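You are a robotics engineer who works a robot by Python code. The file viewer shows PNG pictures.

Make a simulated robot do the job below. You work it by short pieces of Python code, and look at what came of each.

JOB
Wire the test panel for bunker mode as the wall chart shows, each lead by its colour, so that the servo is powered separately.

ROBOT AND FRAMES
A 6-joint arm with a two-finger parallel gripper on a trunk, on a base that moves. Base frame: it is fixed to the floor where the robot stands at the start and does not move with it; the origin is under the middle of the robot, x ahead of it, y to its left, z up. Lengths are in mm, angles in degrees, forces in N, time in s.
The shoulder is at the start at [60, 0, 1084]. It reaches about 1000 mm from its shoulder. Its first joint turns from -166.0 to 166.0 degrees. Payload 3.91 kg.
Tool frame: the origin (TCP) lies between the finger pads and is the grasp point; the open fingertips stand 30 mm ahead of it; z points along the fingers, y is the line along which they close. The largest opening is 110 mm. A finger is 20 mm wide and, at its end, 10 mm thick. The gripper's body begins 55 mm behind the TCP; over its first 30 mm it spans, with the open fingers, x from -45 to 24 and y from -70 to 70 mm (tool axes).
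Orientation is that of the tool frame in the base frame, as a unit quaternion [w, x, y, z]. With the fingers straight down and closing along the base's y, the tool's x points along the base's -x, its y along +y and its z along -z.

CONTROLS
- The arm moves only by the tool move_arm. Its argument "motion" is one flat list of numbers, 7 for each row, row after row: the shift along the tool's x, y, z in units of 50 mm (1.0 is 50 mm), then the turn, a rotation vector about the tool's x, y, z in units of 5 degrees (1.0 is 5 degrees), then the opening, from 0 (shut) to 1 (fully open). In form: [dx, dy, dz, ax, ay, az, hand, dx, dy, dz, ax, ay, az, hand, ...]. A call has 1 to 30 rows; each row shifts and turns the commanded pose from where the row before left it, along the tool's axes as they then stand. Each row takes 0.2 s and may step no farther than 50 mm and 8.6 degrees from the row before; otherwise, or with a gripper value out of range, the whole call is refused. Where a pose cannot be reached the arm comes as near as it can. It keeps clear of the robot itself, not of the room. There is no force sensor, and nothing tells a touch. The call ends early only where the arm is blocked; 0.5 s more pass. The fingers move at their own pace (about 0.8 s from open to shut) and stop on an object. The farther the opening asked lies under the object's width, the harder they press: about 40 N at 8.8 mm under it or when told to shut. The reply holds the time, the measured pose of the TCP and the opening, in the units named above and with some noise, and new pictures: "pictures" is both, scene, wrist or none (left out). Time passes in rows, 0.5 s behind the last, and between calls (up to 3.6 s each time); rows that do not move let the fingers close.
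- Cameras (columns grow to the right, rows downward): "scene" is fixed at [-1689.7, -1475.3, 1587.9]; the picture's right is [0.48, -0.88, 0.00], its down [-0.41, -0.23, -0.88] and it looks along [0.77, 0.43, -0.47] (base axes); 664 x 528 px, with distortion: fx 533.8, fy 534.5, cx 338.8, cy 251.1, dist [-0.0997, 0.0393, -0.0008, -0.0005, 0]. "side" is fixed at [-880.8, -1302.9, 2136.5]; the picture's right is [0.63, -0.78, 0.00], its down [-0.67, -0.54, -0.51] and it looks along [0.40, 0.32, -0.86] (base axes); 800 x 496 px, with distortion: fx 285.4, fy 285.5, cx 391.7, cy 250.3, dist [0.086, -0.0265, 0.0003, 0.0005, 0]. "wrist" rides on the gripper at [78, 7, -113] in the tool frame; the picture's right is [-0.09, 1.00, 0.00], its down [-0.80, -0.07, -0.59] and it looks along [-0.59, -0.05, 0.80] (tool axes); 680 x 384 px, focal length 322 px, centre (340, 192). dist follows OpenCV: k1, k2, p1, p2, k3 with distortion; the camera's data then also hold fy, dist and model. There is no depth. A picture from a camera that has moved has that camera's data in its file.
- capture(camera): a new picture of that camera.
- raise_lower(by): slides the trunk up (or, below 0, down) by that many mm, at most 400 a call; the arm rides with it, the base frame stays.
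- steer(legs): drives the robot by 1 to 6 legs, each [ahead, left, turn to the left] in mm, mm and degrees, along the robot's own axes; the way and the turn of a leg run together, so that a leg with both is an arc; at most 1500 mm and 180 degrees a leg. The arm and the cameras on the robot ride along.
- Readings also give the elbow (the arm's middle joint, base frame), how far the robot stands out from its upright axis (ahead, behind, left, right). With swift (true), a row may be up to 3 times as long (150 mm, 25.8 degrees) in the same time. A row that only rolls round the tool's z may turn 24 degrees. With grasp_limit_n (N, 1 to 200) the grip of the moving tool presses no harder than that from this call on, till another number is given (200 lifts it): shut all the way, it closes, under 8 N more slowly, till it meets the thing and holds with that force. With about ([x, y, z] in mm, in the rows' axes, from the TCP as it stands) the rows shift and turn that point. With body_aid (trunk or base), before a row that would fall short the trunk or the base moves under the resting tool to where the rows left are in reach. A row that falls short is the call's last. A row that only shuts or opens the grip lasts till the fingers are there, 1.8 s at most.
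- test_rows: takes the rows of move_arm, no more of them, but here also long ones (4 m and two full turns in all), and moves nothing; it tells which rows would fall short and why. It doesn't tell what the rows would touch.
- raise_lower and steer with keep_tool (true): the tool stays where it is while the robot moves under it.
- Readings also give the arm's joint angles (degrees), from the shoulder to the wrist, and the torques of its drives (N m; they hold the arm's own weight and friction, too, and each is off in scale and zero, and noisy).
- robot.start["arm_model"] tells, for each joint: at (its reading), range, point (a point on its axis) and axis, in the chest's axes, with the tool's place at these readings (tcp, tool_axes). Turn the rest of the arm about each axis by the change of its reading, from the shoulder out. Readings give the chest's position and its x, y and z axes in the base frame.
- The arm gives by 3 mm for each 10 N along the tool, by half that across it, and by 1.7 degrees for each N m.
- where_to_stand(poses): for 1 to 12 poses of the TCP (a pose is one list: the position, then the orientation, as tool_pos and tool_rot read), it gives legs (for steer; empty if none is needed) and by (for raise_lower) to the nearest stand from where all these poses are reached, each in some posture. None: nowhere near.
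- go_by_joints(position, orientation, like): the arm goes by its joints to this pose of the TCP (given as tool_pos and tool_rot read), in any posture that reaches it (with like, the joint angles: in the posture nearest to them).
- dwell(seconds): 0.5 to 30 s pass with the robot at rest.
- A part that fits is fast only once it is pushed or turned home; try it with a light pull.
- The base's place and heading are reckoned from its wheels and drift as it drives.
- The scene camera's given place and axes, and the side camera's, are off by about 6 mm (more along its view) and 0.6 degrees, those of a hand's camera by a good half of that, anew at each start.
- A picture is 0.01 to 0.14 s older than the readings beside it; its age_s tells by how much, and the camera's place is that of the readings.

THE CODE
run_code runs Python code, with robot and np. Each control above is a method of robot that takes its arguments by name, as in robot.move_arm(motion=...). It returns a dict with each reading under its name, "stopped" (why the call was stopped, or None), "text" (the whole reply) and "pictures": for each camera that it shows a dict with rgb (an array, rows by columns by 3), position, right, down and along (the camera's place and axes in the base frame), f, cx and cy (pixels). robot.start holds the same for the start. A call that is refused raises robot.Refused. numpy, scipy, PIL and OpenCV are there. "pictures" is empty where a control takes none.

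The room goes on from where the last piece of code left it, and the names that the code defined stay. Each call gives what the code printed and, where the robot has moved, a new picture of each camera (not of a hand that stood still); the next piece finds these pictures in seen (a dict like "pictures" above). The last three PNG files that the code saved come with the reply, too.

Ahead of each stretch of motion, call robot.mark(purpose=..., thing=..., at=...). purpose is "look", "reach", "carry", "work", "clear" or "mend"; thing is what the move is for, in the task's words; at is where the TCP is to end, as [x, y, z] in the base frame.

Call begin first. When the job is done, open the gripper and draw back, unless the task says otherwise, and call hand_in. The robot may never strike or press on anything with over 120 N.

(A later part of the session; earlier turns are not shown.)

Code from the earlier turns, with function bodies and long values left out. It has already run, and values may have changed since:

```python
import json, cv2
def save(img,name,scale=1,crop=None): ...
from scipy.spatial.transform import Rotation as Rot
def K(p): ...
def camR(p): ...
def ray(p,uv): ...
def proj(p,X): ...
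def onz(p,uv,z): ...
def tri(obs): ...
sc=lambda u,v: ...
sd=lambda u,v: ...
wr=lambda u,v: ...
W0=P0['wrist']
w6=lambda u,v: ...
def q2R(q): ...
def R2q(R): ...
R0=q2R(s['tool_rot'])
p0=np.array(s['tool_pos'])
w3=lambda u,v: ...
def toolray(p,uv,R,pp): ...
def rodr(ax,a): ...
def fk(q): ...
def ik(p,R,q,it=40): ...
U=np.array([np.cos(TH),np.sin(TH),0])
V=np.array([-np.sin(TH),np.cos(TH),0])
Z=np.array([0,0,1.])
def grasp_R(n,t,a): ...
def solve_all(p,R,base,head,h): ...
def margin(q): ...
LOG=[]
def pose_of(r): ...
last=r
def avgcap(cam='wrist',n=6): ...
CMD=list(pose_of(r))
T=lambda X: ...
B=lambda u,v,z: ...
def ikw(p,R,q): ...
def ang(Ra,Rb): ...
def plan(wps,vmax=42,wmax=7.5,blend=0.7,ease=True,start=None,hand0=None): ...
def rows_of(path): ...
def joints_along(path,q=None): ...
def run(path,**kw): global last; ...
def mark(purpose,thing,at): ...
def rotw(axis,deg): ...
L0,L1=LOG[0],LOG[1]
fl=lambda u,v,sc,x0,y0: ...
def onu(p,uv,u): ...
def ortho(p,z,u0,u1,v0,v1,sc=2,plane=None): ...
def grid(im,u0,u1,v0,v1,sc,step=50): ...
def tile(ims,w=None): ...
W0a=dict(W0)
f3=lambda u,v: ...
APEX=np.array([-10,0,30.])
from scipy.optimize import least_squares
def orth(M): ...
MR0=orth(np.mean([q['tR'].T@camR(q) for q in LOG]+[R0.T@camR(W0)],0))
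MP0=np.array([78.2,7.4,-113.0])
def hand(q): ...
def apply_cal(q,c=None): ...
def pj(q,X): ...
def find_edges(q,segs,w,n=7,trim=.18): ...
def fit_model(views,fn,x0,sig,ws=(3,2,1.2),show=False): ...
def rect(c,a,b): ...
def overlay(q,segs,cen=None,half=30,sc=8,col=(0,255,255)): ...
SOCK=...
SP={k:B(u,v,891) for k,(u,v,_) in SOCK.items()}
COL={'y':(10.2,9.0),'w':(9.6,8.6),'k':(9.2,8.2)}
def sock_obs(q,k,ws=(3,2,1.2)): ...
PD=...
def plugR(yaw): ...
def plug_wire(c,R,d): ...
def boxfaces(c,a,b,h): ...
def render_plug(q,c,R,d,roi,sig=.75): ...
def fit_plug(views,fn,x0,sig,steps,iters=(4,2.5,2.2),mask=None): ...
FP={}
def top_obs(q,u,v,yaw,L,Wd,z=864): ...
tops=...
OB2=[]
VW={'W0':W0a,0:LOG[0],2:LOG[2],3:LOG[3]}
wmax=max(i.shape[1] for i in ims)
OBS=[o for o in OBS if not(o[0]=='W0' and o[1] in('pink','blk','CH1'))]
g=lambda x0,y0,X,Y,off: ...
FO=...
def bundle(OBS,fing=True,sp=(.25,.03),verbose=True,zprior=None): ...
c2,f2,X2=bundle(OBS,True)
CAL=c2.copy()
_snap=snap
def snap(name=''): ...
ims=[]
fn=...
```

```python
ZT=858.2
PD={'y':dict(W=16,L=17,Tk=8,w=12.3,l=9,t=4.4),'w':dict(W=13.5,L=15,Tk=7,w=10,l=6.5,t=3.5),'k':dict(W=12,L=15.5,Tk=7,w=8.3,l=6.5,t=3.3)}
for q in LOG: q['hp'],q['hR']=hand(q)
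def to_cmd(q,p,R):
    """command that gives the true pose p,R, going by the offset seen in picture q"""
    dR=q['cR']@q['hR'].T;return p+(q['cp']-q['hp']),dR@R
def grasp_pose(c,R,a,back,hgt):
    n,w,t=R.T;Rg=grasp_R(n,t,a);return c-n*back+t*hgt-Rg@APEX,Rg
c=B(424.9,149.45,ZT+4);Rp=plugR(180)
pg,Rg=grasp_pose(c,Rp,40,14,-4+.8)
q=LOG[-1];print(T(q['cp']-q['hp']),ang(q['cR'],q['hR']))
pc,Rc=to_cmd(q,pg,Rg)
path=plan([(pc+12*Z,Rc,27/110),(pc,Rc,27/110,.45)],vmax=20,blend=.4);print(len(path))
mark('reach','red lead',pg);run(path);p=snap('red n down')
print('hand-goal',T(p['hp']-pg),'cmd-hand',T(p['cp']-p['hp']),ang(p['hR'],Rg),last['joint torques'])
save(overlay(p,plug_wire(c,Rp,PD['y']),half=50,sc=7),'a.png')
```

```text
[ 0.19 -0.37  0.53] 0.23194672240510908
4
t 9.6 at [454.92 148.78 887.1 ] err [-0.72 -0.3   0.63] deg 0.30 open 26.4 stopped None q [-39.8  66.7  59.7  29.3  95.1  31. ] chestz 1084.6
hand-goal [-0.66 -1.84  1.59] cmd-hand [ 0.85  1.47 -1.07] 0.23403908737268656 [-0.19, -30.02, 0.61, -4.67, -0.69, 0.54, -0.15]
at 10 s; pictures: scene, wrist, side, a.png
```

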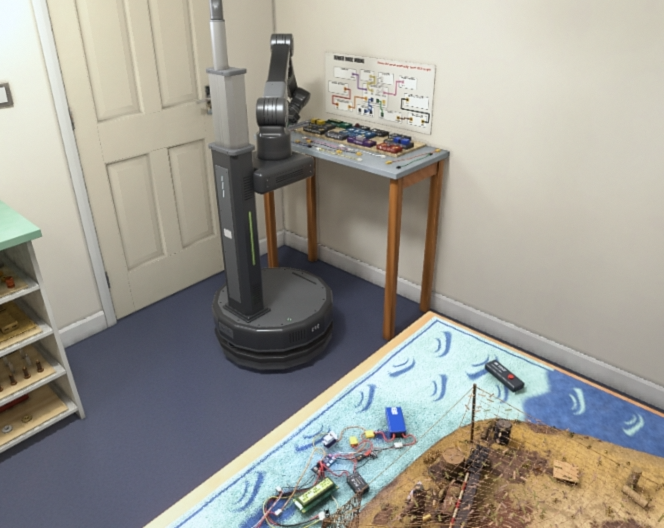

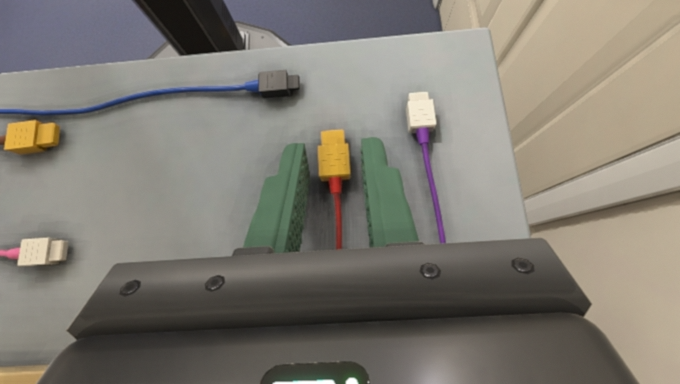

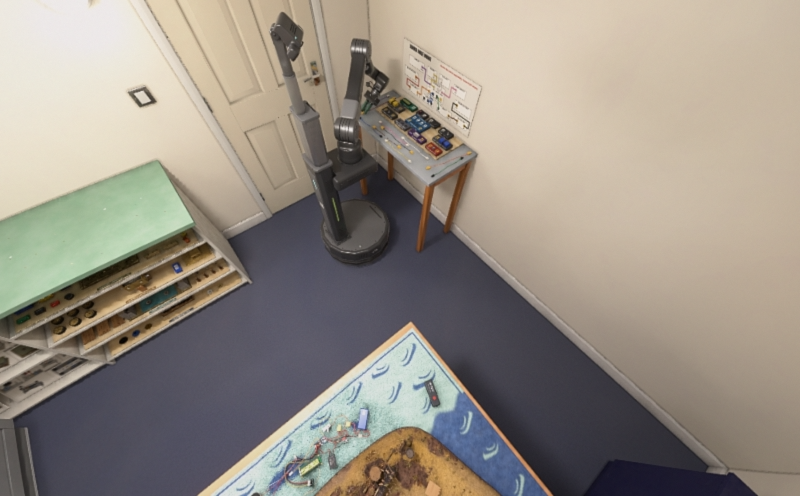

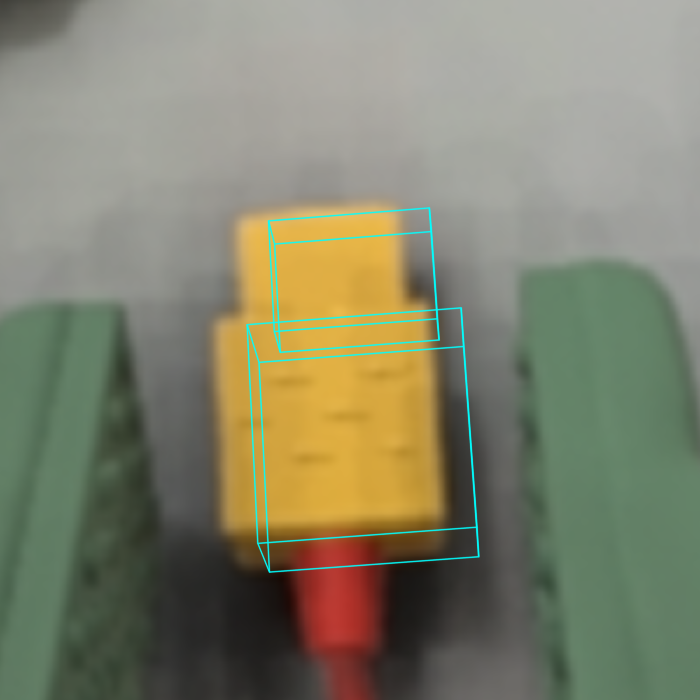

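```python
print(last['pictures'].keys())
a=last['pictures']['wrist'];b=robot.capture(camera='wrist')['pictures']['wrist']
print(T(a['position']),T(p['rp']),T(seen['wrist']['position']),T(b['position']),a['age_s'],b['age_s'])
print(cv2.phaseCorrelate(cv2.cvtColor(a['rgb'],7)[:130].astype(np.float32),cv2.cvtColor(b['rgb'],7)[:130].astype(np.float32)))
for k in 'red pur brn pink'.split():
    u,v,z=X2[k];uv,x,e,S=top_obs(p,u,v-2.2,*tops[k][2:],z=z);print(k,x[:2]-X2[k][:2],x[2:],e)
for q in LOG:
    pp,RR,_,_=fk(q['q']);Rc_=orth(q['chest'][1].T);pf=q['chest'][0]+Rc_@pp
    print(q['name'],'cam',T(q['hp']-q['cp']),'tp',T(q['tp']-q['cp']),'fk',T(pf-q['cp']),'rot',T(Rot.from_matrix(q['hR']@q['cR'].T).as_rotvec(degrees=True)),T(Rot.from_matrix(q['tR']@q['cR'].T).as_rotvec(degrees=True)),'chest',q['chest'][0])
print(robot.test_rows(motion=[0,0,0,0,0,0,27/110])['text'])
```

```text
dict_keys([])
Traceback (most recent call last):
  File "code21", line 3, in <module>
    a=last['pictures']['wrist'];b=robot.capture(camera='wrist')['pictures']['wrist']
      ~~~~~~~~~~~~~~~~^^^^^^^^^
KeyError: 'wrist'
at 10 s; pictures: none, as the robot has not moved
```

```python
b=robot.capture(camera='wrist')['pictures']['wrist']
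print(T(p['rp']),T(seen['wrist']['position']),T(b['position']),b['age_s'])
print(cv2.phaseCorrelate(cv2.cvtColor(p['rgb'],7)[:130].astype(np.float32),cv2.cvtColor(b['rgb'],7)[:130].astype(np.float32)))
for k in 'red pur brn pink'.split():
    u,v,z=X2[k];uv,x,e,S=top_obs(p,u,v-2.2,*tops[k][2:],z=z);print(k,x[:2]-X2[k][:2],x[2:],e)
for q in LOG:
    pp,RR,_,_=fk(q['q']);Rc_=orth(q['chest'][1].T);pf=q['chest'][0]+Rc_@pp
    print(q['name'],'cam',T(q['hp']-q['cp']),'tp',T(q['tp']-q['cp']),'fk',T(pf-q['cp']),'rot',T(Rot.from_matrix(q['hR']@q['cR'].T).as_rotvec(degrees=True)),T(Rot.from_matrix(q['tR']@q['cR'].T).as_rotvec(degrees=True)),'chest',q['chest'][0])
print(robot.test_rows(motion=[0,0,0,0,0,0,27/110]))
```

```text
[ 490.67  154.84 1020.2 ] [ 490.67  154.84 1020.2 ] [ 490.67  154.84 1020.2 ] 0.025
((0.0025526172348691034, 0.4998396095275268), 0.9949033923992895)
red [-0.99 -2.36] [180.16  16.6   16.09] 0.0880808976326841
pur [-0.48 -2.13] [180.65  15.56  13.34] 0.10650192160213824
brn [-1.09 -3.05] [92.35 16.76 16.01] 0.10221655586316827
pink [-0.67 -3.2 ] [90.25 14.72 13.52] 0.09173644936380343
after steer cam [-0.1   0.5  -0.35] tp [0. 0. 0.] fk [-1.12  0.06  0.43] rot [-0.04 -0.07 -0.03] [0. 0. 0.] chest [  -7.3 -203.2 1084.2]
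chart1 cam [-1.46 -0.04  1.92] tp [-1.2  -0.54  2.95] fk [-1.7  -1.91  3.19] rot [ 0.19 -0.05  0.04] [ 0.12  0.01 -0.06] chest [  -8.  -205.2 1084. ]
S1 cam [-0.81 -1.65 -0.33] tp [-0.18 -0.7  -0.63] fk [-2.45 -2.14  0.23] rot [0.04 0.1  0.03] [ 0.    0.07 -0.04] chest [  -7.8 -204.3 1083.5]
H red n cam [-0.19  0.37 -0.53] tp [-1.47 -0.1  -1.24] fk [-1.73 -1.41  1.08] rot [-0.2   0.05 -0.11] [-0.16  0.02 -0.01] chest [  -7.  -203.6 1084.6]
red n down cam [-0.85 -1.47  1.07] tp [-0.72 -0.3   0.63] fk [-2.29 -0.57  1.58] rot [-0.16 -0.14 -0.25] [-0.23 -0.08 -0.16] chest [  -6.9 -203.5 1084.6]
{'stopped': None, 'text': 'every row is in reach', 'every row is in reach': '', 'pictures': {}}
at 10 s; pictures: scene, wrist, side
```

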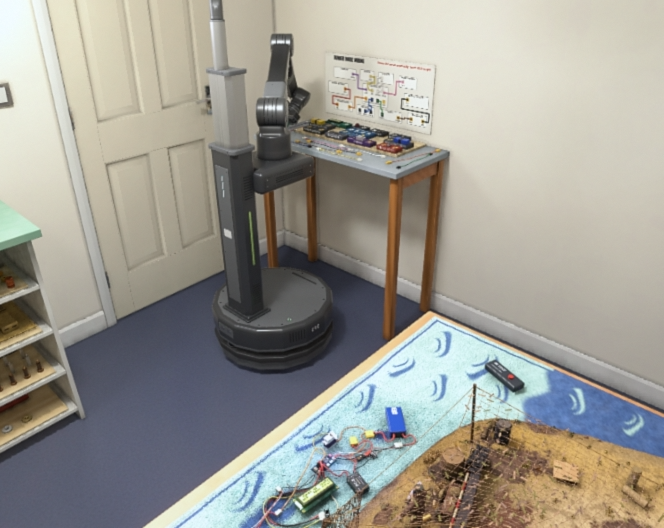

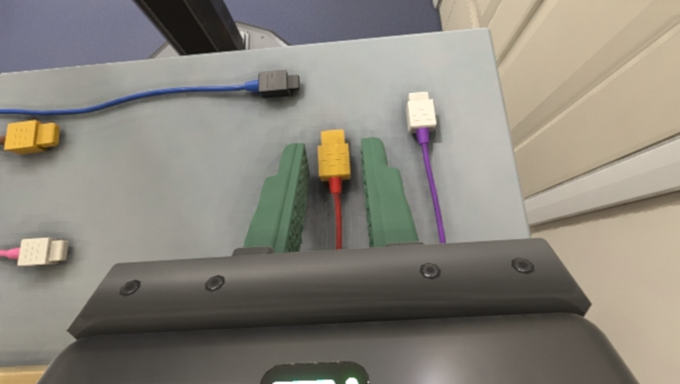

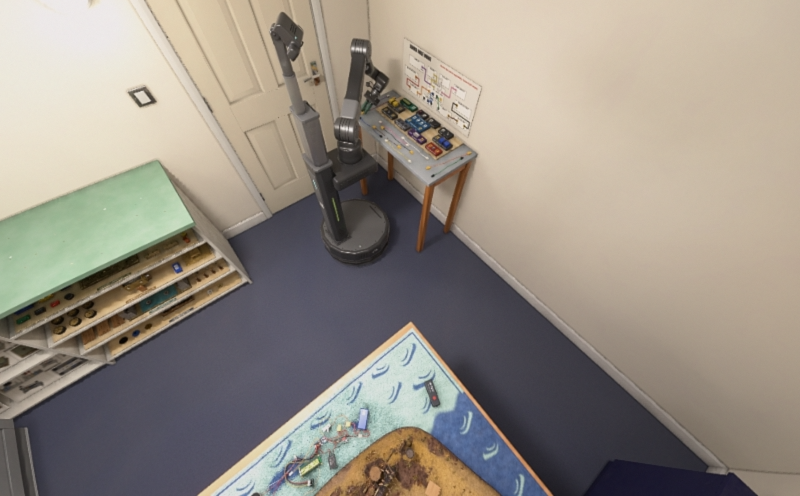

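```python
from scipy.sparse import lil_matrix
def rmean(Rs,w=None): return Rot.from_matrix(np.array(Rs)).mean(w).as_matrix()
def raw_hand(q):
    R=q['rR']@MR0.T;return q['rp']-R@MP0,R
COFF=np.array([0,0,0.]);CROT=np.zeros(3)
def prior(q):
    a,Ra=raw_hand(q)
    if 'cp' not in q: return (a+p0)/2,rmean([Ra,R0])
    if q.get('contact') or q['name'] in('chart1','after steer'): return (a+q['tp'])/2,rmean([Ra,q['tR']])
    return (a+q['tp']+q['cp']+COFF)/3,rmean([Ra,q['tR'],Rot.from_rotvec(CROT,degrees=True).as_matrix()@q['cR']])
COFF=B(-.7,-.5,0)
def set_hand(q,hp,hR,c=None):
    c=CAL if c is None else c
    q['hp'],q['hR']=hp,hR;R=hR@Rot.from_rotvec(c[3:],degrees=True).as_matrix()@MR0
    q['position']=hp+hR@(MP0+c[:3]);q['right'],q['down'],q['along']=R.T;return q
for k in 'red pur brn pink'.split():
    u,v,z=X2[k];uv,x,e,S=top_obs(p,u-.7,v-2.6,*tops[k][2:],z=z);OBS.append((4,k,uv))
PTS={k:B(*X2[k]) for k in tops}
FO=FO[:6]
def bundle(verbose=False,update=True,sp=(.6,.07),fsig=(.5,1,1,1)):
    global CAL,FING
    names=sorted({o[1] for o in OBS});vs=sorted({o[0] for o in OBS},key=str);getv=lambda i:W0a if i=='W0' else LOG[i]
    X0=np.array([SP[k] if k in SP else PTS[k] for k in names]);PR=[prior(getv(i)) for i in vs]
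    PP=np.array([a for a,b in PR]);PRR=np.array([b for a,b in PR]);iv=np.array([vs.index(o[0]) for o in OBS]);ip=np.array([names.index(o[1]) for o in OBS]);UV=np.array([o[2] for o in OBS])
    SG=np.array([[5,5,1,.2,.2,.5] if i=='W0' else [sp[0]]*3+[sp[1]]*3 for i in vs]);iss=np.array([k in SP for k in names])
    def unpack(x): return x[:6],x[6:10],x[10:10+6*len(vs)].reshape(-1,6),x[10+6*len(vs):].reshape(-1,3)
    def res(x):
        c,f,dv,X=unpack(x);hR=Rot.from_rotvec(dv[:,3:],degrees=True).as_matrix()@PRR;hp=PP+dv[:,:3]
        Rm=Rot.from_rotvec(c[3:],degrees=True).as_matrix()@MR0;pm=MP0+c[:3]
        cam=lambda L:((L-pm)@Rm);pr=lambda C:C[:,:2]/C[:,2:]*321.5+[340,192]
        ro=(pr(cam(np.einsum('ni,nij->nj',X[ip]-hp[iv],hR[iv])))-UV)/.15
        rf=(pr(cam(np.array([[f[0]+sx*f[1],sy*(o/2+f[3]),f[2]] for o,sy,sx,uv in FO])))-[a[3] for a in FO])/.35
        zs=X[iss,2]
        return np.concatenate([ro.ravel(),rf.ravel(),(dv/SG).ravel(),c/[3,3,3,.35,.35,.35],(X[:,2]-X0[:,2])/10,(zs-zs.mean())/.25,(f-[0,10,30,.7])/fsig])
    x=np.r_[CAL,0,10,30,.7,np.zeros(6*len(vs)),X0.ravel()];o=least_squares(res,x,loss='soft_l1',max_nfev=30);c,f,dv,X=unpack(o.x)
    sd_=np.sqrt(np.diag(np.linalg.inv(o.jac.T@o.jac)));ro=o.fun[:2*len(OBS)].reshape(-1,2)*.15
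    print('cal',c,'+-',sd_[:6],'finger',f,'rms px %.2f'%np.sqrt(np.mean(ro**2)),'sock z %.2f'%X[iss,2].mean(),'bad',[(a[0],a[1]) for a,b in zip(OBS,ro) if np.abs(b).max()>.6])
    if verbose:
        for j,i in enumerate(vs): print(i,T(dv[j,:3]),dv[j,3:])
        print({k:T(X[j]).round(1).tolist() for j,k in enumerate(names)})
    if update:
        CAL=c.copy();FING=f.copy()
        for j,i in enumerate(vs): set_hand(getv(i),PP[j]+dv[j,:3],Rot.from_rotvec(dv[j,3:],degrees=True).as_matrix()@PRR[j])
        for j,k in enumerate(names): (SP if k in SP else PTS)[k]=X[j].copy()
bundle(update=False,fsig=(20,3,20,1));bundle(True)
def snap(name='',contact=False):
    p=_snap(name);p['rp'],p['rR']=p['position'].copy(),orth(camR(p));p['contact']=contact;set_hand(p,*prior(p));return p
print('apex',T(p['hp']+p['hR']@APEX),'plug top centre',T(PTS['red']))
def fn(x,q):
    u0,u1={'S1':(410,590),'H red n':(360,470),'red n down':(360,450)}[q['name']]
    return [(B(u0,x[0]+x[1]*(u0-500),x[2]),B(u1,x[0]+x[1]*(u1-500),x[2]))]
print('table edge',fit_model([LOG[i] for i in(2,3,4)],fn,[235,0,858],[10,.02,10],(3,1.5)))
```

```text
cal [ 3.43  2.15 -0.25 -0.2   0.04 -0.27] +- [1.58 0.35 1.32 0.1  0.2  0.09] finger [-1.08  9.46 29.43  0.91] rms px 0.04 sock z 891.64 bad []
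cal [ 4.37  2.04  0.27 -0.23  0.05 -0.28] +- [0.76 0.31 0.78 0.09 0.18 0.09] finger [-0.1   9.46 29.93  0.9 ] rms px 0.04 sock z 891.90 bad []
0 [ 0.1   0.22 -0.01] [ 0.02 -0.01 -0.  ]
2 [-0.36 -0.47  0.26] [-0.03  0.02  0.04]
3 [ 0.07 -0.43 -0.04] [-0.01 -0.   -0.  ]
4 [ 0.05  0.91 -0.18] [ 0.02  0.   -0.03]
W0 [ 0.93  0.22 -0.32] [-0.08 -0.06 -0.23]
{'AUX': [618.5, -250.3, 891.9], 'BAT': [647.8, -4.0, 892.0], 'CH1': [555.1, -101.9, 891.9], 'CH2': [555.4, -138.0, 891.9], 'CH3': [555.4, -173.9, 891.9], 'DATA': [726.9, -53.6, 891.8], 'IR': [662.4, -177.4, 891.9], 'LCD': [662.3, -140.6, 891.9], 'POWER': [618.2, -140.8, 891.9], 'ROUT': [562.1, -414.8, 891.9], 'SBAT': [648.9, -386.6, 891.9], 'SENS': [729.2, -165.2, 891.9], 'SIG': [555.6, -243.8, 891.9], 'SPOW': [555.9, -339.3, 891.9], 'SWIN': [560.9, 49.9, 891.9], 'SWOUT': [561.0, -32.2, 892.0], 'blk': [446.3, -63.8, 866.5], 'brn': [404.6, -25.2, 866.9], 'pink': [469.9, -6.9, 866.2], 'pur': [411.2, 195.8, 867.9], 'red': [433.1, 148.8, 867.8]}
apex [438.44 149.29 859.88] plug top centre [433.09 148.8  867.81]
table edge (array([235.65,  -0.01, 856.91]), 0.06346416867848285)
at 10 s; pictures: none, as the robot has not moved
```

```python
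def grip(mm,**kw): return run([(CMD[0].copy(),CMD[1].copy(),mm/110)],**kw)
mark('reach','red lead',CMD[0]);grip(0);p=snap('red n shut');print(last['joint torques'])
for k in 'pur brn pink'.split():
    u,v,z=T(PTS[k]);uv,x,e,S=top_obs(p,u,v,*tops[k][2:],z=z);OBS.append((5,k,uv));print(k,x[:2]-[u,v])
bundle()
def plug_from(x,c0,R0_): return c0+R0_@x[:3],R0_@Rot.from_rotvec(x[3:6],degrees=True).as_matrix()
def fit_pose(views,c0,R0_,d,sig,iters=(3,2.2)):
    x,e=fit_plug(views,lambda x:(*plug_from(x,c0,R0_),d),np.zeros(6),sig,[.15,.15,.25,1,1,.6],iters=iters);print('fit',x,'e %.1f'%e)
    return plug_from(x,c0,R0_)
c0=PTS['red']-4*Z-8.5*U
c,Rp=fit_pose([p],c0,plugR(180),PD['y'],[2,2,.3,1,1,2])
HELD=(p['hR'].T@(c-p['hp']),p['hR'].T@Rp);print(HELD)
save(overlay(p,plug_wire(c,Rp,PD['y']),half=45,sc=8),'a.png')
```

```text
t 10.4 at [453.67 147.98 887.9 ] err [-1.97 -1.1   1.43] deg 0.40 open 14.2 stopped None q [-39.8  66.6  59.8  29.3  95.1  31. ] chestz 1084.6
[-0.82, -29.54, 0.83, -4.91, -0.68, 0.7, -0.02]
pur [-0.24 -0.8 ]
brn [-0.26 -0.96]
pink [-0.16 -0.13]
cal [ 4.51  2.08  0.24 -0.22  0.03 -0.27] +- [0.75 0.3  0.76 0.09 0.18 0.09] finger [-0.04  9.46 29.92  0.91] rms px 0.06 sock z 892.34 bad []
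fit [ 2.56  0.58 -7.27 -0.93  0.85 -0.26] e 16.9
(array([-2.54, -0.47, 44.77]), array([[ 0.64, -0.01,  0.77],
       [ 0.  , -1.  , -0.01],
       [ 0.77,  0.01, -0.64]]))
at 10 s; pictures: scene, wrist, side, a.png
```

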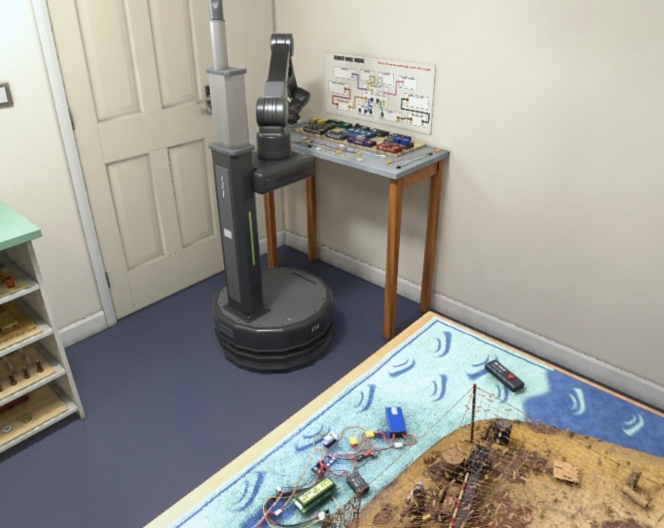

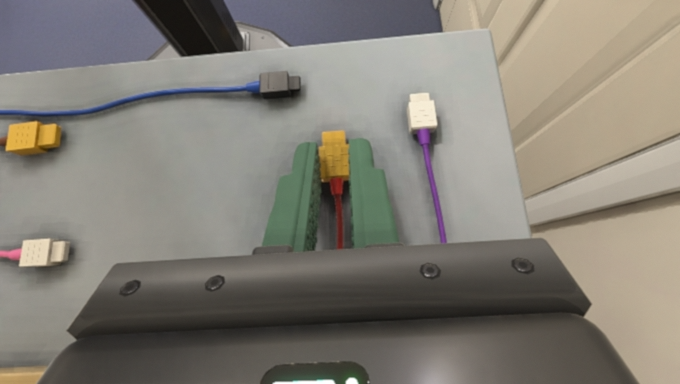

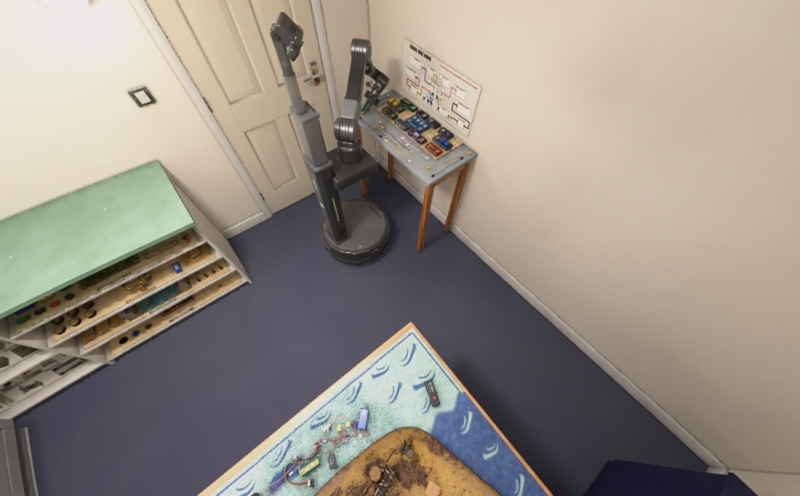

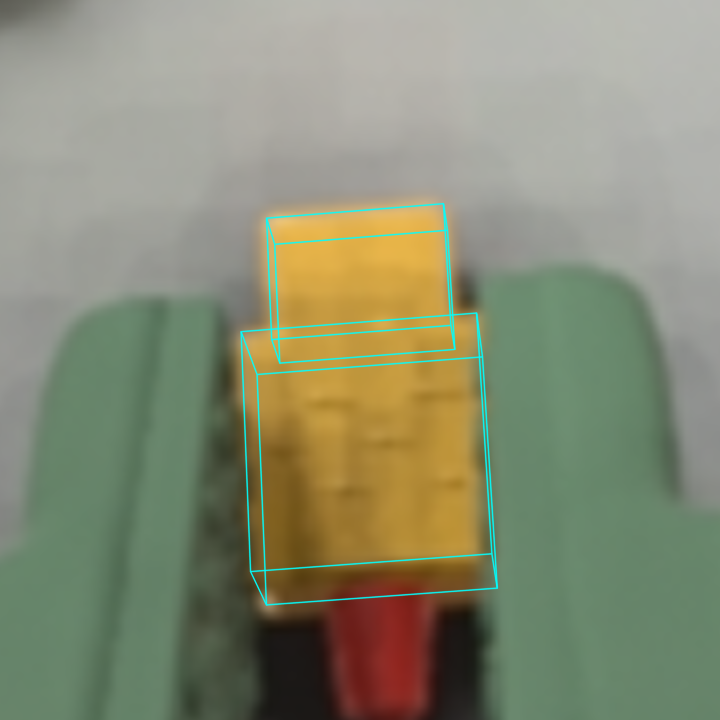

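```python
def nose_segs(c,R,d):
    n,w,t=R.T;top=c+t*d['t']/2;a=w*d['w']/2
    return [(top+n*d['l']-a,top+n*d['l']+a),(top+n*d['l']-a,top+n*d['l']*.25-a),(top+n*d['l']+a,top+n*d['l']*.25+a)]
def rear_seg(c,R,d):
    n,w,t=R.T;m=c+t*d['Tk']/2-n*d['L'];return [(m-w*d['W']*.4,m+w*d['W']*.4)]
def fit_nose(q,c0,R,d,ws=(4,2,1.2)):
    x,e=fit_model([q],lambda x,q:nose_segs(c0+R[:,0]*x[0]+R[:,1]*x[1],R,{**d,'w':x[2]}),[0,0,d['w']],[5,5,.5],ws)
    c=c0+R[:,0]*x[0]+R[:,1]*x[1]
    x2,e2=fit_model([q],lambda y,q:rear_seg(c+R[:,0]*y[0],R,d),[0],[5],(1.5,1))
    print('nose',x,'e %.2f'%e,'rear',x2);return c
c0=PTS['red']-4*Z-8.5*U;print(T(c0));Rp=plugR(180)
c4=fit_nose(LOG[4],c0,Rp,PD['y']);c=fit_nose(p,c0,Rp,PD['y'])
HELD=(p['hR'].T@(c-p['hp']),p['hR'].T@Rp);print(HELD[0],'apex',T(p['hp']+p['hR']@APEX))
# --- hand model and room model
def hand_pts(o):
    P=[]
    def bx(x,y,z,st=8):
        g=np.stack(np.meshgrid(*[np.linspace(a,b,max(2,int((b-a)/st)+1)) for a,b in(x,y,z)]),-1).reshape(-1,3)
        k=np.zeros(len(g),bool)
        for i,(a,b) in enumerate((x,y,z)): k|=(g[:,i]==a)|(g[:,i]==b)
        return g[k]
    f=np.r_[bx((-10,10),(o/2,o/2+10),(5,30),4),bx((-10,10),(o/2,o/2+16),(-55,5),6)];f=np.r_[f,f*[1,-1,1]]
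    body=bx((-45,24),(-59,59),(-85,-55));back=bx((-48,42),(-60,60),(-140,-85),10)
    an=np.linspace(0,2*np.pi,16,endpoint=False);wr_=np.array([[48*np.cos(a),48*np.sin(a),z] for a in an for z in np.arange(-260,-130,20)])
    cam=bx((-16,16),(-24,24),(-30,5),6)[:,[1,0,2]]@MR0.T+MP0 ; cam=bx((-24,24),(-17,17),(-30,4),6)@MR0.T+MP0
    return dict(finger=f,body=body,back=back,wrist=wr_,cam=cam)
ZM=892;ZT=859.8
ROOM={'table':(345,770,-660,236,700,ZT),'board':(526,765,-515,124,800,871),'wall':(773,900,-2000,2000,0,2000),
'swmod':(538,590,-52,70,800,ZM),'toggle':(553,570,4,18,800,912),'recv':(534,584,-194,-82,800,ZM),'servo':(534,584,-362,-222,800,ZM),'horn':(542,570,-320,-270,800,912),
'reg':(536,590,-520,-394,800,ZM),'sink':(548,578,-475,-440,800,908),'batmod':(624,676,-26,116,800,ZM),'bat':(630,668,26,104,800,906),'ctrl':(598,694,-272,-119,800,ZM),
'sbatmod':(622,676,-505,-365,800,ZM),'sbat':(628,670,-500,-415,800,912),'disp':(702,752,-74,76,800,ZM),'lcd':(712,745,-22,60,800,899),'sens':(704,756,-186,-102,800,ZM),'dome':(715,742,-138,-112,800,910),
'spk':(704,756,-305,-210,800,ZM+5),'msw':(702,752,-440,-335,800,ZM),'tog2':(720,740,-420,-402,800,912)}
TB=np.array([U,V,Z])
def clear(path,extra=None,show=6,skip=()):
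    out={};RM={**ROOM,**(extra or {})};names=[k for k in RM if k not in skip];Bx=np.array([RM[k] for k in names],float);lo=Bx[:,0::2];hi=Bx[:,1::2]
    for i,(a,R,h) in enumerate(path):
        for part,P in hand_pts(max(h*110,12)).items():
            X=(a+P@R.T)@TB.T;dd=np.maximum(lo[:,None]-X,X-hi[:,None]);d=(np.linalg.norm(np.maximum(dd,0),axis=2)+np.minimum(dd.max(2),0)).min(1)
            for k,x in zip(names,d):
                if (part,k) not in out or x<out[(part,k)][0]: out[(part,k)]=(round(float(x),1),i)
    return sorted([(v[0],*k,v[1]) for k,v in out.items()])[:show]
def check(path,**kw):
    J=joints_along(path);m=np.nanmin([margin(q) for q in J],0)
    print(len(path),'rows; nan',int(np.isnan(J).any(1).sum()),'end q',J[-1].round(),'margin',m.round(),'max step',np.nanmax(np.abs(np.diff(J,axis=0)),0).round() if len(J)>1 else '');print('  clear',clear(path,**kw))
def plug_pose(c,t,held=None):
    """tool pose that puts the held plug's front face middle at c, nose down, flat side towards t"""
    hc,hR=held or HELD;Rp=np.array([-Z,np.cross(t,-Z),t]).T;R=Rp@hR.T;return c-R@hc,R
for k,sg in[('SWIN',1),('BAT',1),('BAT',-1)]:
    a,R=plug_pose(SP[k],sg*V);print(k,sg,T(R[:,2]),T(a+R@MP0),clear([(a,R,0)]))
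```

```text
[424.58 148.51 864.11]
nose [-0.54  0.01 12.18] e 0.06 rear [0.88]
nose [-0.55  0.2  12.26] e 0.08 rear [0.92]
[ 0.99 -0.08 37.69] apex [438.11 148.37 860.72]
SWIN 1 [ 0.   -0.65 -0.76] [567.74 206.14 957.24] [(0.3, 'finger', 'swmod', 0), (21.3, 'finger', 'board', 0), (28.3, 'finger', 'toggle', 0), (32.5, 'finger', 'table', 0), (45.6, 'finger', 'batmod', 0), (47.6, 'finger', 'bat', 0)]
BAT 1 [ 0.   -0.65 -0.76] [654.59 152.35 957.35] [(0.4, 'finger', 'batmod', 0), (5.3, 'finger', 'bat', 0), (21.4, 'finger', 'board', 0), (32.6, 'finger', 'table', 0), (37.9, 'finger', 'disp', 0), (40.6, 'finger', 'swmod', 0)]
BAT -1 [-0.    0.65 -0.76] [ 640.63 -160.47  957.35] [(0.4, 'finger', 'batmod', 0), (21.4, 'finger', 'board', 0), (26.6, 'finger', 'bat', 0), (32.6, 'finger', 'table', 0), (37.8, 'finger', 'disp', 0), (40.7, 'finger', 'swmod', 0)]
at 10 s; pictures: none, as the robot has not moved
```

```python
print('left wall',T(onz(W0a,wr(850,15),0)),T(onz(W0a,wr(780,205),0)),T(tri([(W0a,wr(800,240)),(L0,(583,97))])[0]))
ROOM['lwall']=(0,900,380,600,0,2000)
a,R=plug_pose(SP['SWIN']+40*Z,V)
path=plan([(CMD[0]+35*Z+5*U,CMD[1],0),(a+10*Z,R,0),(a,R,0,.6)],vmax=35);check(path[1:])
print(robot.test_rows(motion=rows_of(path))['text'])
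```

```text
left wall [454.64 555.06   0.  ] [794.23 514.72   0.  ] [658.68 415.12 614.56]
18 rows; nan 0 end q [-47.  58.  69. -27.  85. 147.] margin [117.  55.  58. 136.  19.  25.] max step [1. 2. 2. 4. 3. 8.]
  clear [(31.3, 'finger', 'table', 0), (36.6, 'body', 'swmod', 0), (37.0, 'finger', 'swmod', 10), (40.7, 'finger', 'board', 7), (43.7, 'finger', 'toggle', 17), (52.3, 'body', 'board', 0)]
every row is in reach
at 10 s; pictures: scene, wrist, side
```

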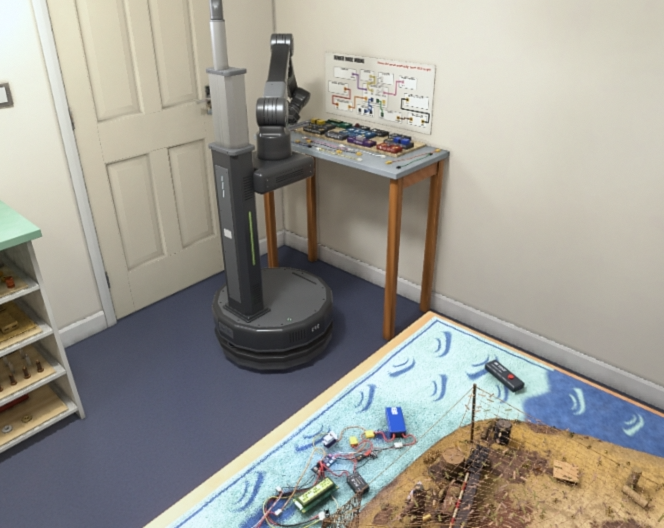

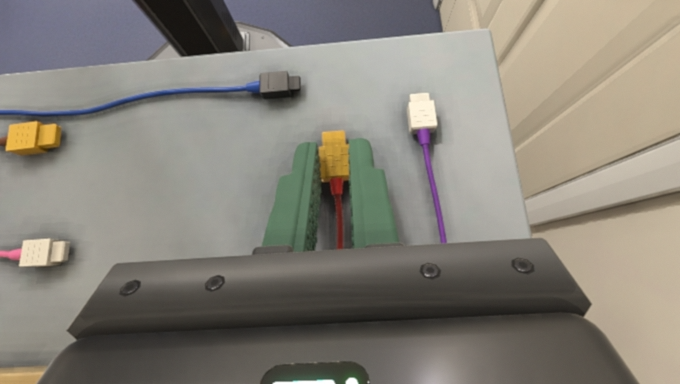

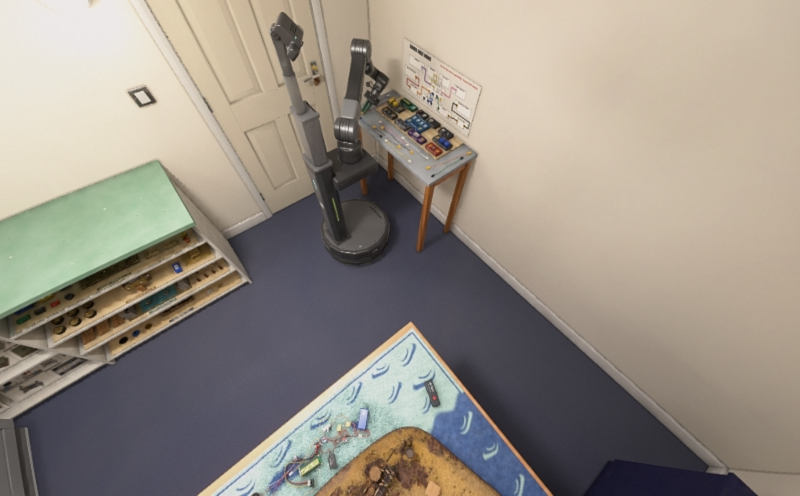

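```python
mark('carry','red lead',a);run(path);p=snap('red n hover')
def held_now(q): return q['hp']+q['hR']@HELD[0],q['hR']@HELD[1]
def sock_segs(k): return rect(SP[k],COL[SOCK[k][2]][0]*U,COL[SOCK[k][2]][1]*V)
COL={'y':(10.,9.),'w':(9.9,9.),'k':(9.05,8.05)}
c,Rp=held_now(p)
im=overlay(p,plug_wire(c,Rp,PD['y'])+sum([sock_segs(k) for k in SP],[]),cen=c-12*Z,half=110,sc=4)
save(im[::-1,::-1].copy(),'a.png')
```

```text
t 14.8 at [559.53  71.17 960.6 ] err [-1.19 -2.2  -1.1 ] deg 0.09 open 14.2 stopped None q [-47.   57.7  70.  -26.6  84.4 147. ] chestz 1084.6
at 15 s; pictures: scene, wrist, side, a.png
```

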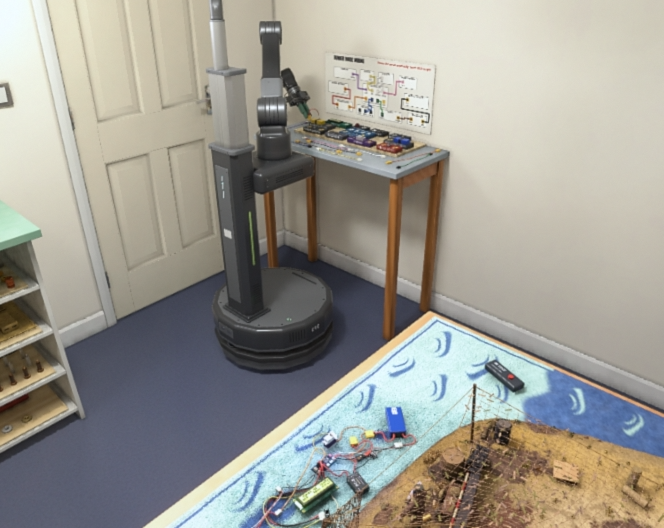

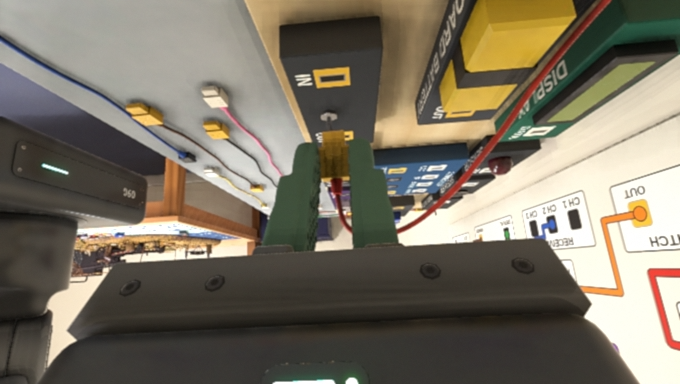

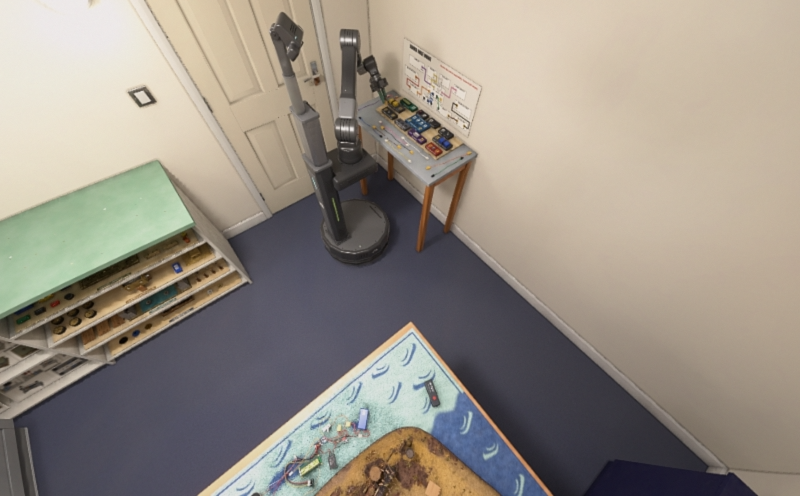

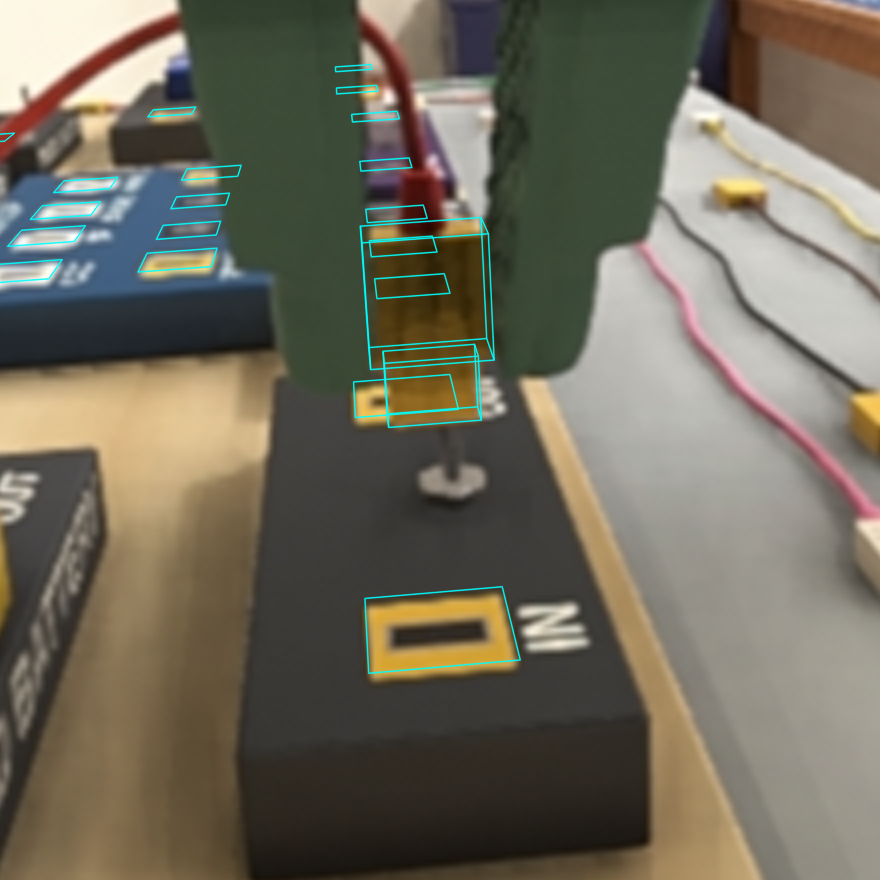

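```python
def sock_obs(q,k,ws=(3,2,1.2),shift=None):
    z=SP[k][2];a,b=COL[SOCK[k][2]];c0=T(SP[k])[:2]
    x,e=fit_model([q],lambda x,q:rect(B(x[0],x[1],z),x[2]*U,x[3]*V),[*c0,a,b],[10,10,.4,.6],ws)
    return pj(q,B(x[0],x[1],z))[0],x,e
def add_socks(i,ks,ws=(2.5,1.5,1)):
    q=LOG[i];i=i%len(LOG);ims=[]
    for k in ks.split():
        uv,x,e=sock_obs(q,k,ws);print(k,x[:2]-T(SP[k])[:2],x[2:],'%.2f'%e);OBS.append((i,k,uv))
        ims.append(overlay(q,rect(B(x[0],x[1],SP[k][2]),x[2]*U,x[3]*V),half=26,sc=6)[::-1,::-1])
    return ims
def add_tops(i,ks):
    q=LOG[i];i=i%len(LOG);ims=[]
    for k in ks.split():
        u,v,z=T(PTS[k]);uv,x,e,S=top_obs(q,u,v,*tops[k][2:],z=z);print(k,x[:2]-[u,v],x[2:],'%.2f'%e);OBS.append((i,k,uv));ims.append(overlay(q,S,half=26,sc=6)[::-1,::-1])
    return ims
ims=add_socks(-1,'SWIN POWER LCD DATA')+add_tops(-1,'pink brn')
save(tile(ims),'a.png');bundle(True)
c,Rp=held_now(p);c2_=fit_nose(p,c,Rp,PD['y'],(1.5,1));print('plug-sock',T(c-SP['SWIN']),'cmd-hand',T(p['cp']-p['hp']))
save(overlay(p,[],cen=SP['SWIN'],half=26,sc=16)[::-1,::-1].copy(),'b.png')
```

```text
SWIN [0.18 1.87] [9.62 8.7 ] 0.08
POWER [-0.63  4.47] [9.86 9.76] 0.07
LCD [-1.16  4.16] [9.79 9.71] 0.07
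DATA [-1.24  2.71] [9.9 9. ] 0.10
pink [-0.81  0.  ] [90.23 14.93 13.43] 0.05
brn [-0.02  1.25] [91.61 16.71 16.36] 0.06
cal [ 4.98  1.88  0.48 -0.27 -0.09 -0.32] +- [0.46 0.23 0.6  0.06 0.08 0.08] finger [ 0.1   9.48 30.06  0.93] rms px 0.06 sock z 891.36 bad []
0 [-0.07  0.   -0.21] [ 0.01  0.01 -0.01]
2 [-0.56 -0.56  0.11] [-0.02  0.02  0.07]
3 [-0.04 -0.51 -0.03] [-0.02  0.02  0.01]
4 [ 0.04  0.85 -0.15] [ 0.    0.03 -0.02]
5 [0.26 0.55 0.5 ] [ 0.01 -0.27 -0.05]
6 [ 0.16 -0.12  0.14] [-0.    0.01  0.03]
W0 [ 0.56  0.09 -0.67] [-0.11 -0.01 -0.2 ]
{'AUX': [618.8, -250.6, 891.4], 'BAT': [648.1, -4.0, 891.5], 'CH1': [555.2, -102.0, 891.4], 'CH2': [555.5, -138.2, 891.4], 'CH3': [555.5, -174.1, 891.3], 'DATA': [727.4, -53.7, 891.3], 'IR': [662.8, -177.7, 891.4], 'LCD': [662.6, -140.7, 891.4], 'POWER': [618.5, -141.0, 891.3], 'ROUT': [562.4, -415.1, 891.4], 'SBAT': [649.3, -387.0, 891.4], 'SENS': [729.8, -165.4, 891.3], 'SIG': [555.7, -244.0, 891.4], 'SPOW': [556.1, -339.6, 891.4], 'SWIN': [561.0, 49.9, 891.3], 'SWOUT': [561.1, -32.2, 891.4], 'blk': [446.2, -63.5, 866.9], 'brn': [404.5, -25.0, 867.2], 'pink': [469.7, -6.6, 866.8], 'pur': [410.9, 195.8, 867.9], 'red': [432.8, 148.7, 867.9]}
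nose [ 0.29  0.   11.76] e 0.14 rear [-0.16]
plug-sock [-1.13 -1.66 40.85] cmd-hand [0.91 1.48 0.16]
at 15 s; pictures: a.png, b.png
```

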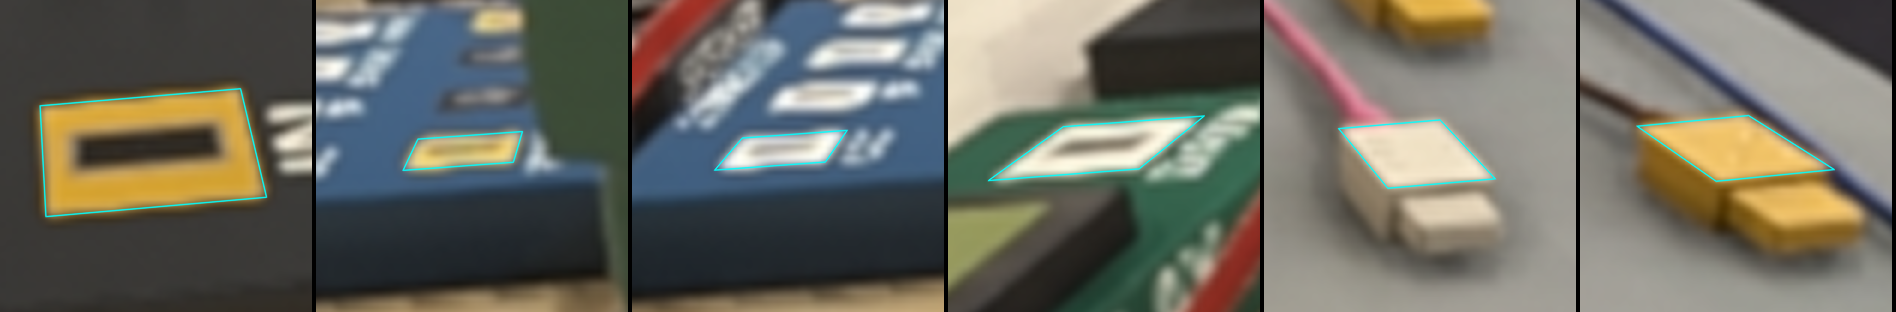

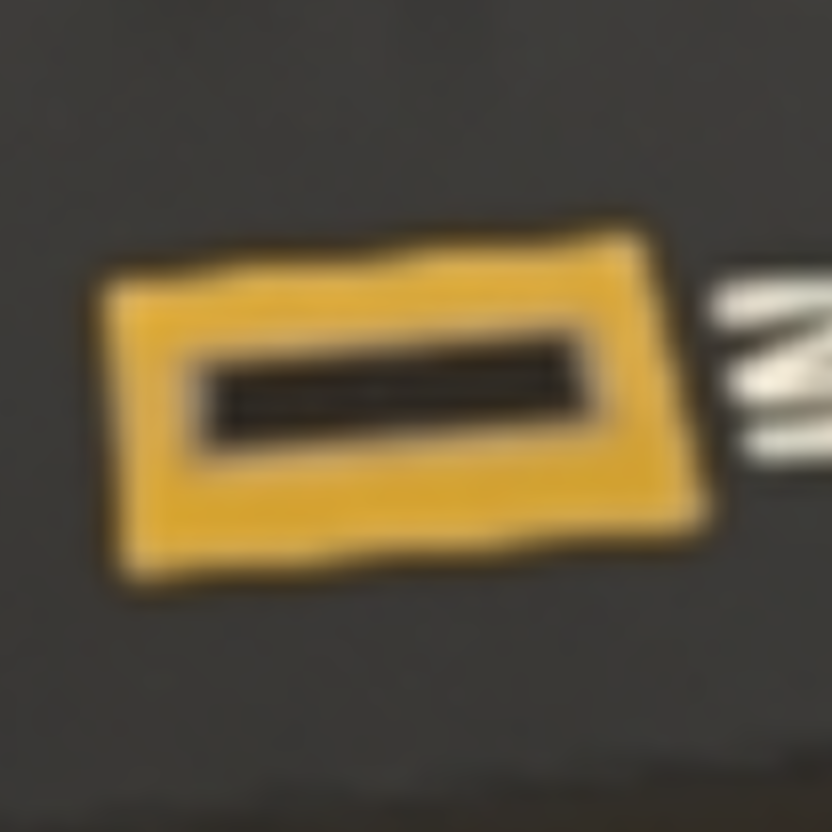

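```python
q=LOG[5];c0=PTS['red']-4*Z-8*U;c=fit_nose(q,c0,plugR(180),PD['y']);HELD=(q['hR'].T@(c-q['hp']),q['hR'].T@plugR(180));print(HELD[0])
a,R=plug_pose(SP['SWIN']+11.5*Z,V);pc,Rc=to_cmd(p,a,R)
path=plan([(pc,Rc,0)],vmax=14,blend=.4)
mark('carry','red lead',a);run(path);p=snap('red n near')
ims=add_socks(-1,'SWIN DATA')+add_tops(-1,'pink brn');bundle()
c,Rp=held_now(p);print('plug-sock',T(c-SP['SWIN']),'cmd-hand',T(p['cp']-p['hp']),last['joint torques'])
def pic(q,k,d,half=40,sc=9):
    c,Rp=held_now(q);n,w,t=Rp.T
    S=nose_segs(c,Rp,d)+rear_seg(c,Rp,d)+rect(SP[k],d['w']/2*U,d['t']/2*V)
    return tile([overlay(q,[],cen=SP[k]+6*Z,half=half,sc=sc)[::-1,::-1],overlay(q,S,cen=SP[k]+6*Z,half=half,sc=sc)[::-1,::-1]])
save(pic(p,'SWIN',PD['y']),'a.png')
```

```text
nose [-0.04  0.26 12.29] e 0.08 rear [0.89]
[ 0.95 -0.1  38.18]
t 16.0 at [561.49  75.12 933.  ] err [-0.4  -0.3   0.34] deg 0.18 open 14.2 stopped None q [-47.1  60.6  69.5 -26.6  82.2 148.2] chestz 1084.6
SWIN [ 0.13 -1.32] [ 9.67 10.33] 0.08
DATA [ 0.53 -1.87] [10.22  7.94] 0.06
pink [-0.36 -0.46] [90.2  15.14 13.5 ] 0.05
brn [ 0.18 -0.12] [92.19 17.05 15.95] 0.06
cal [ 5.1   1.83  0.43 -0.29 -0.12 -0.32] +- [0.43 0.22 0.56 0.05 0.08 0.08] finger [ 0.13  9.48 30.    0.94] rms px 0.07 sock z 891.64 bad []
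plug-sock [-0.09  1.74 11.02] cmd-hand [ 0.94 -0.21  0.36] [-0.85, -28.67, 0.52, -4.8, -1.4, 0.42, -0.03]
at 16 s; pictures: scene, wrist, side, a.png
```

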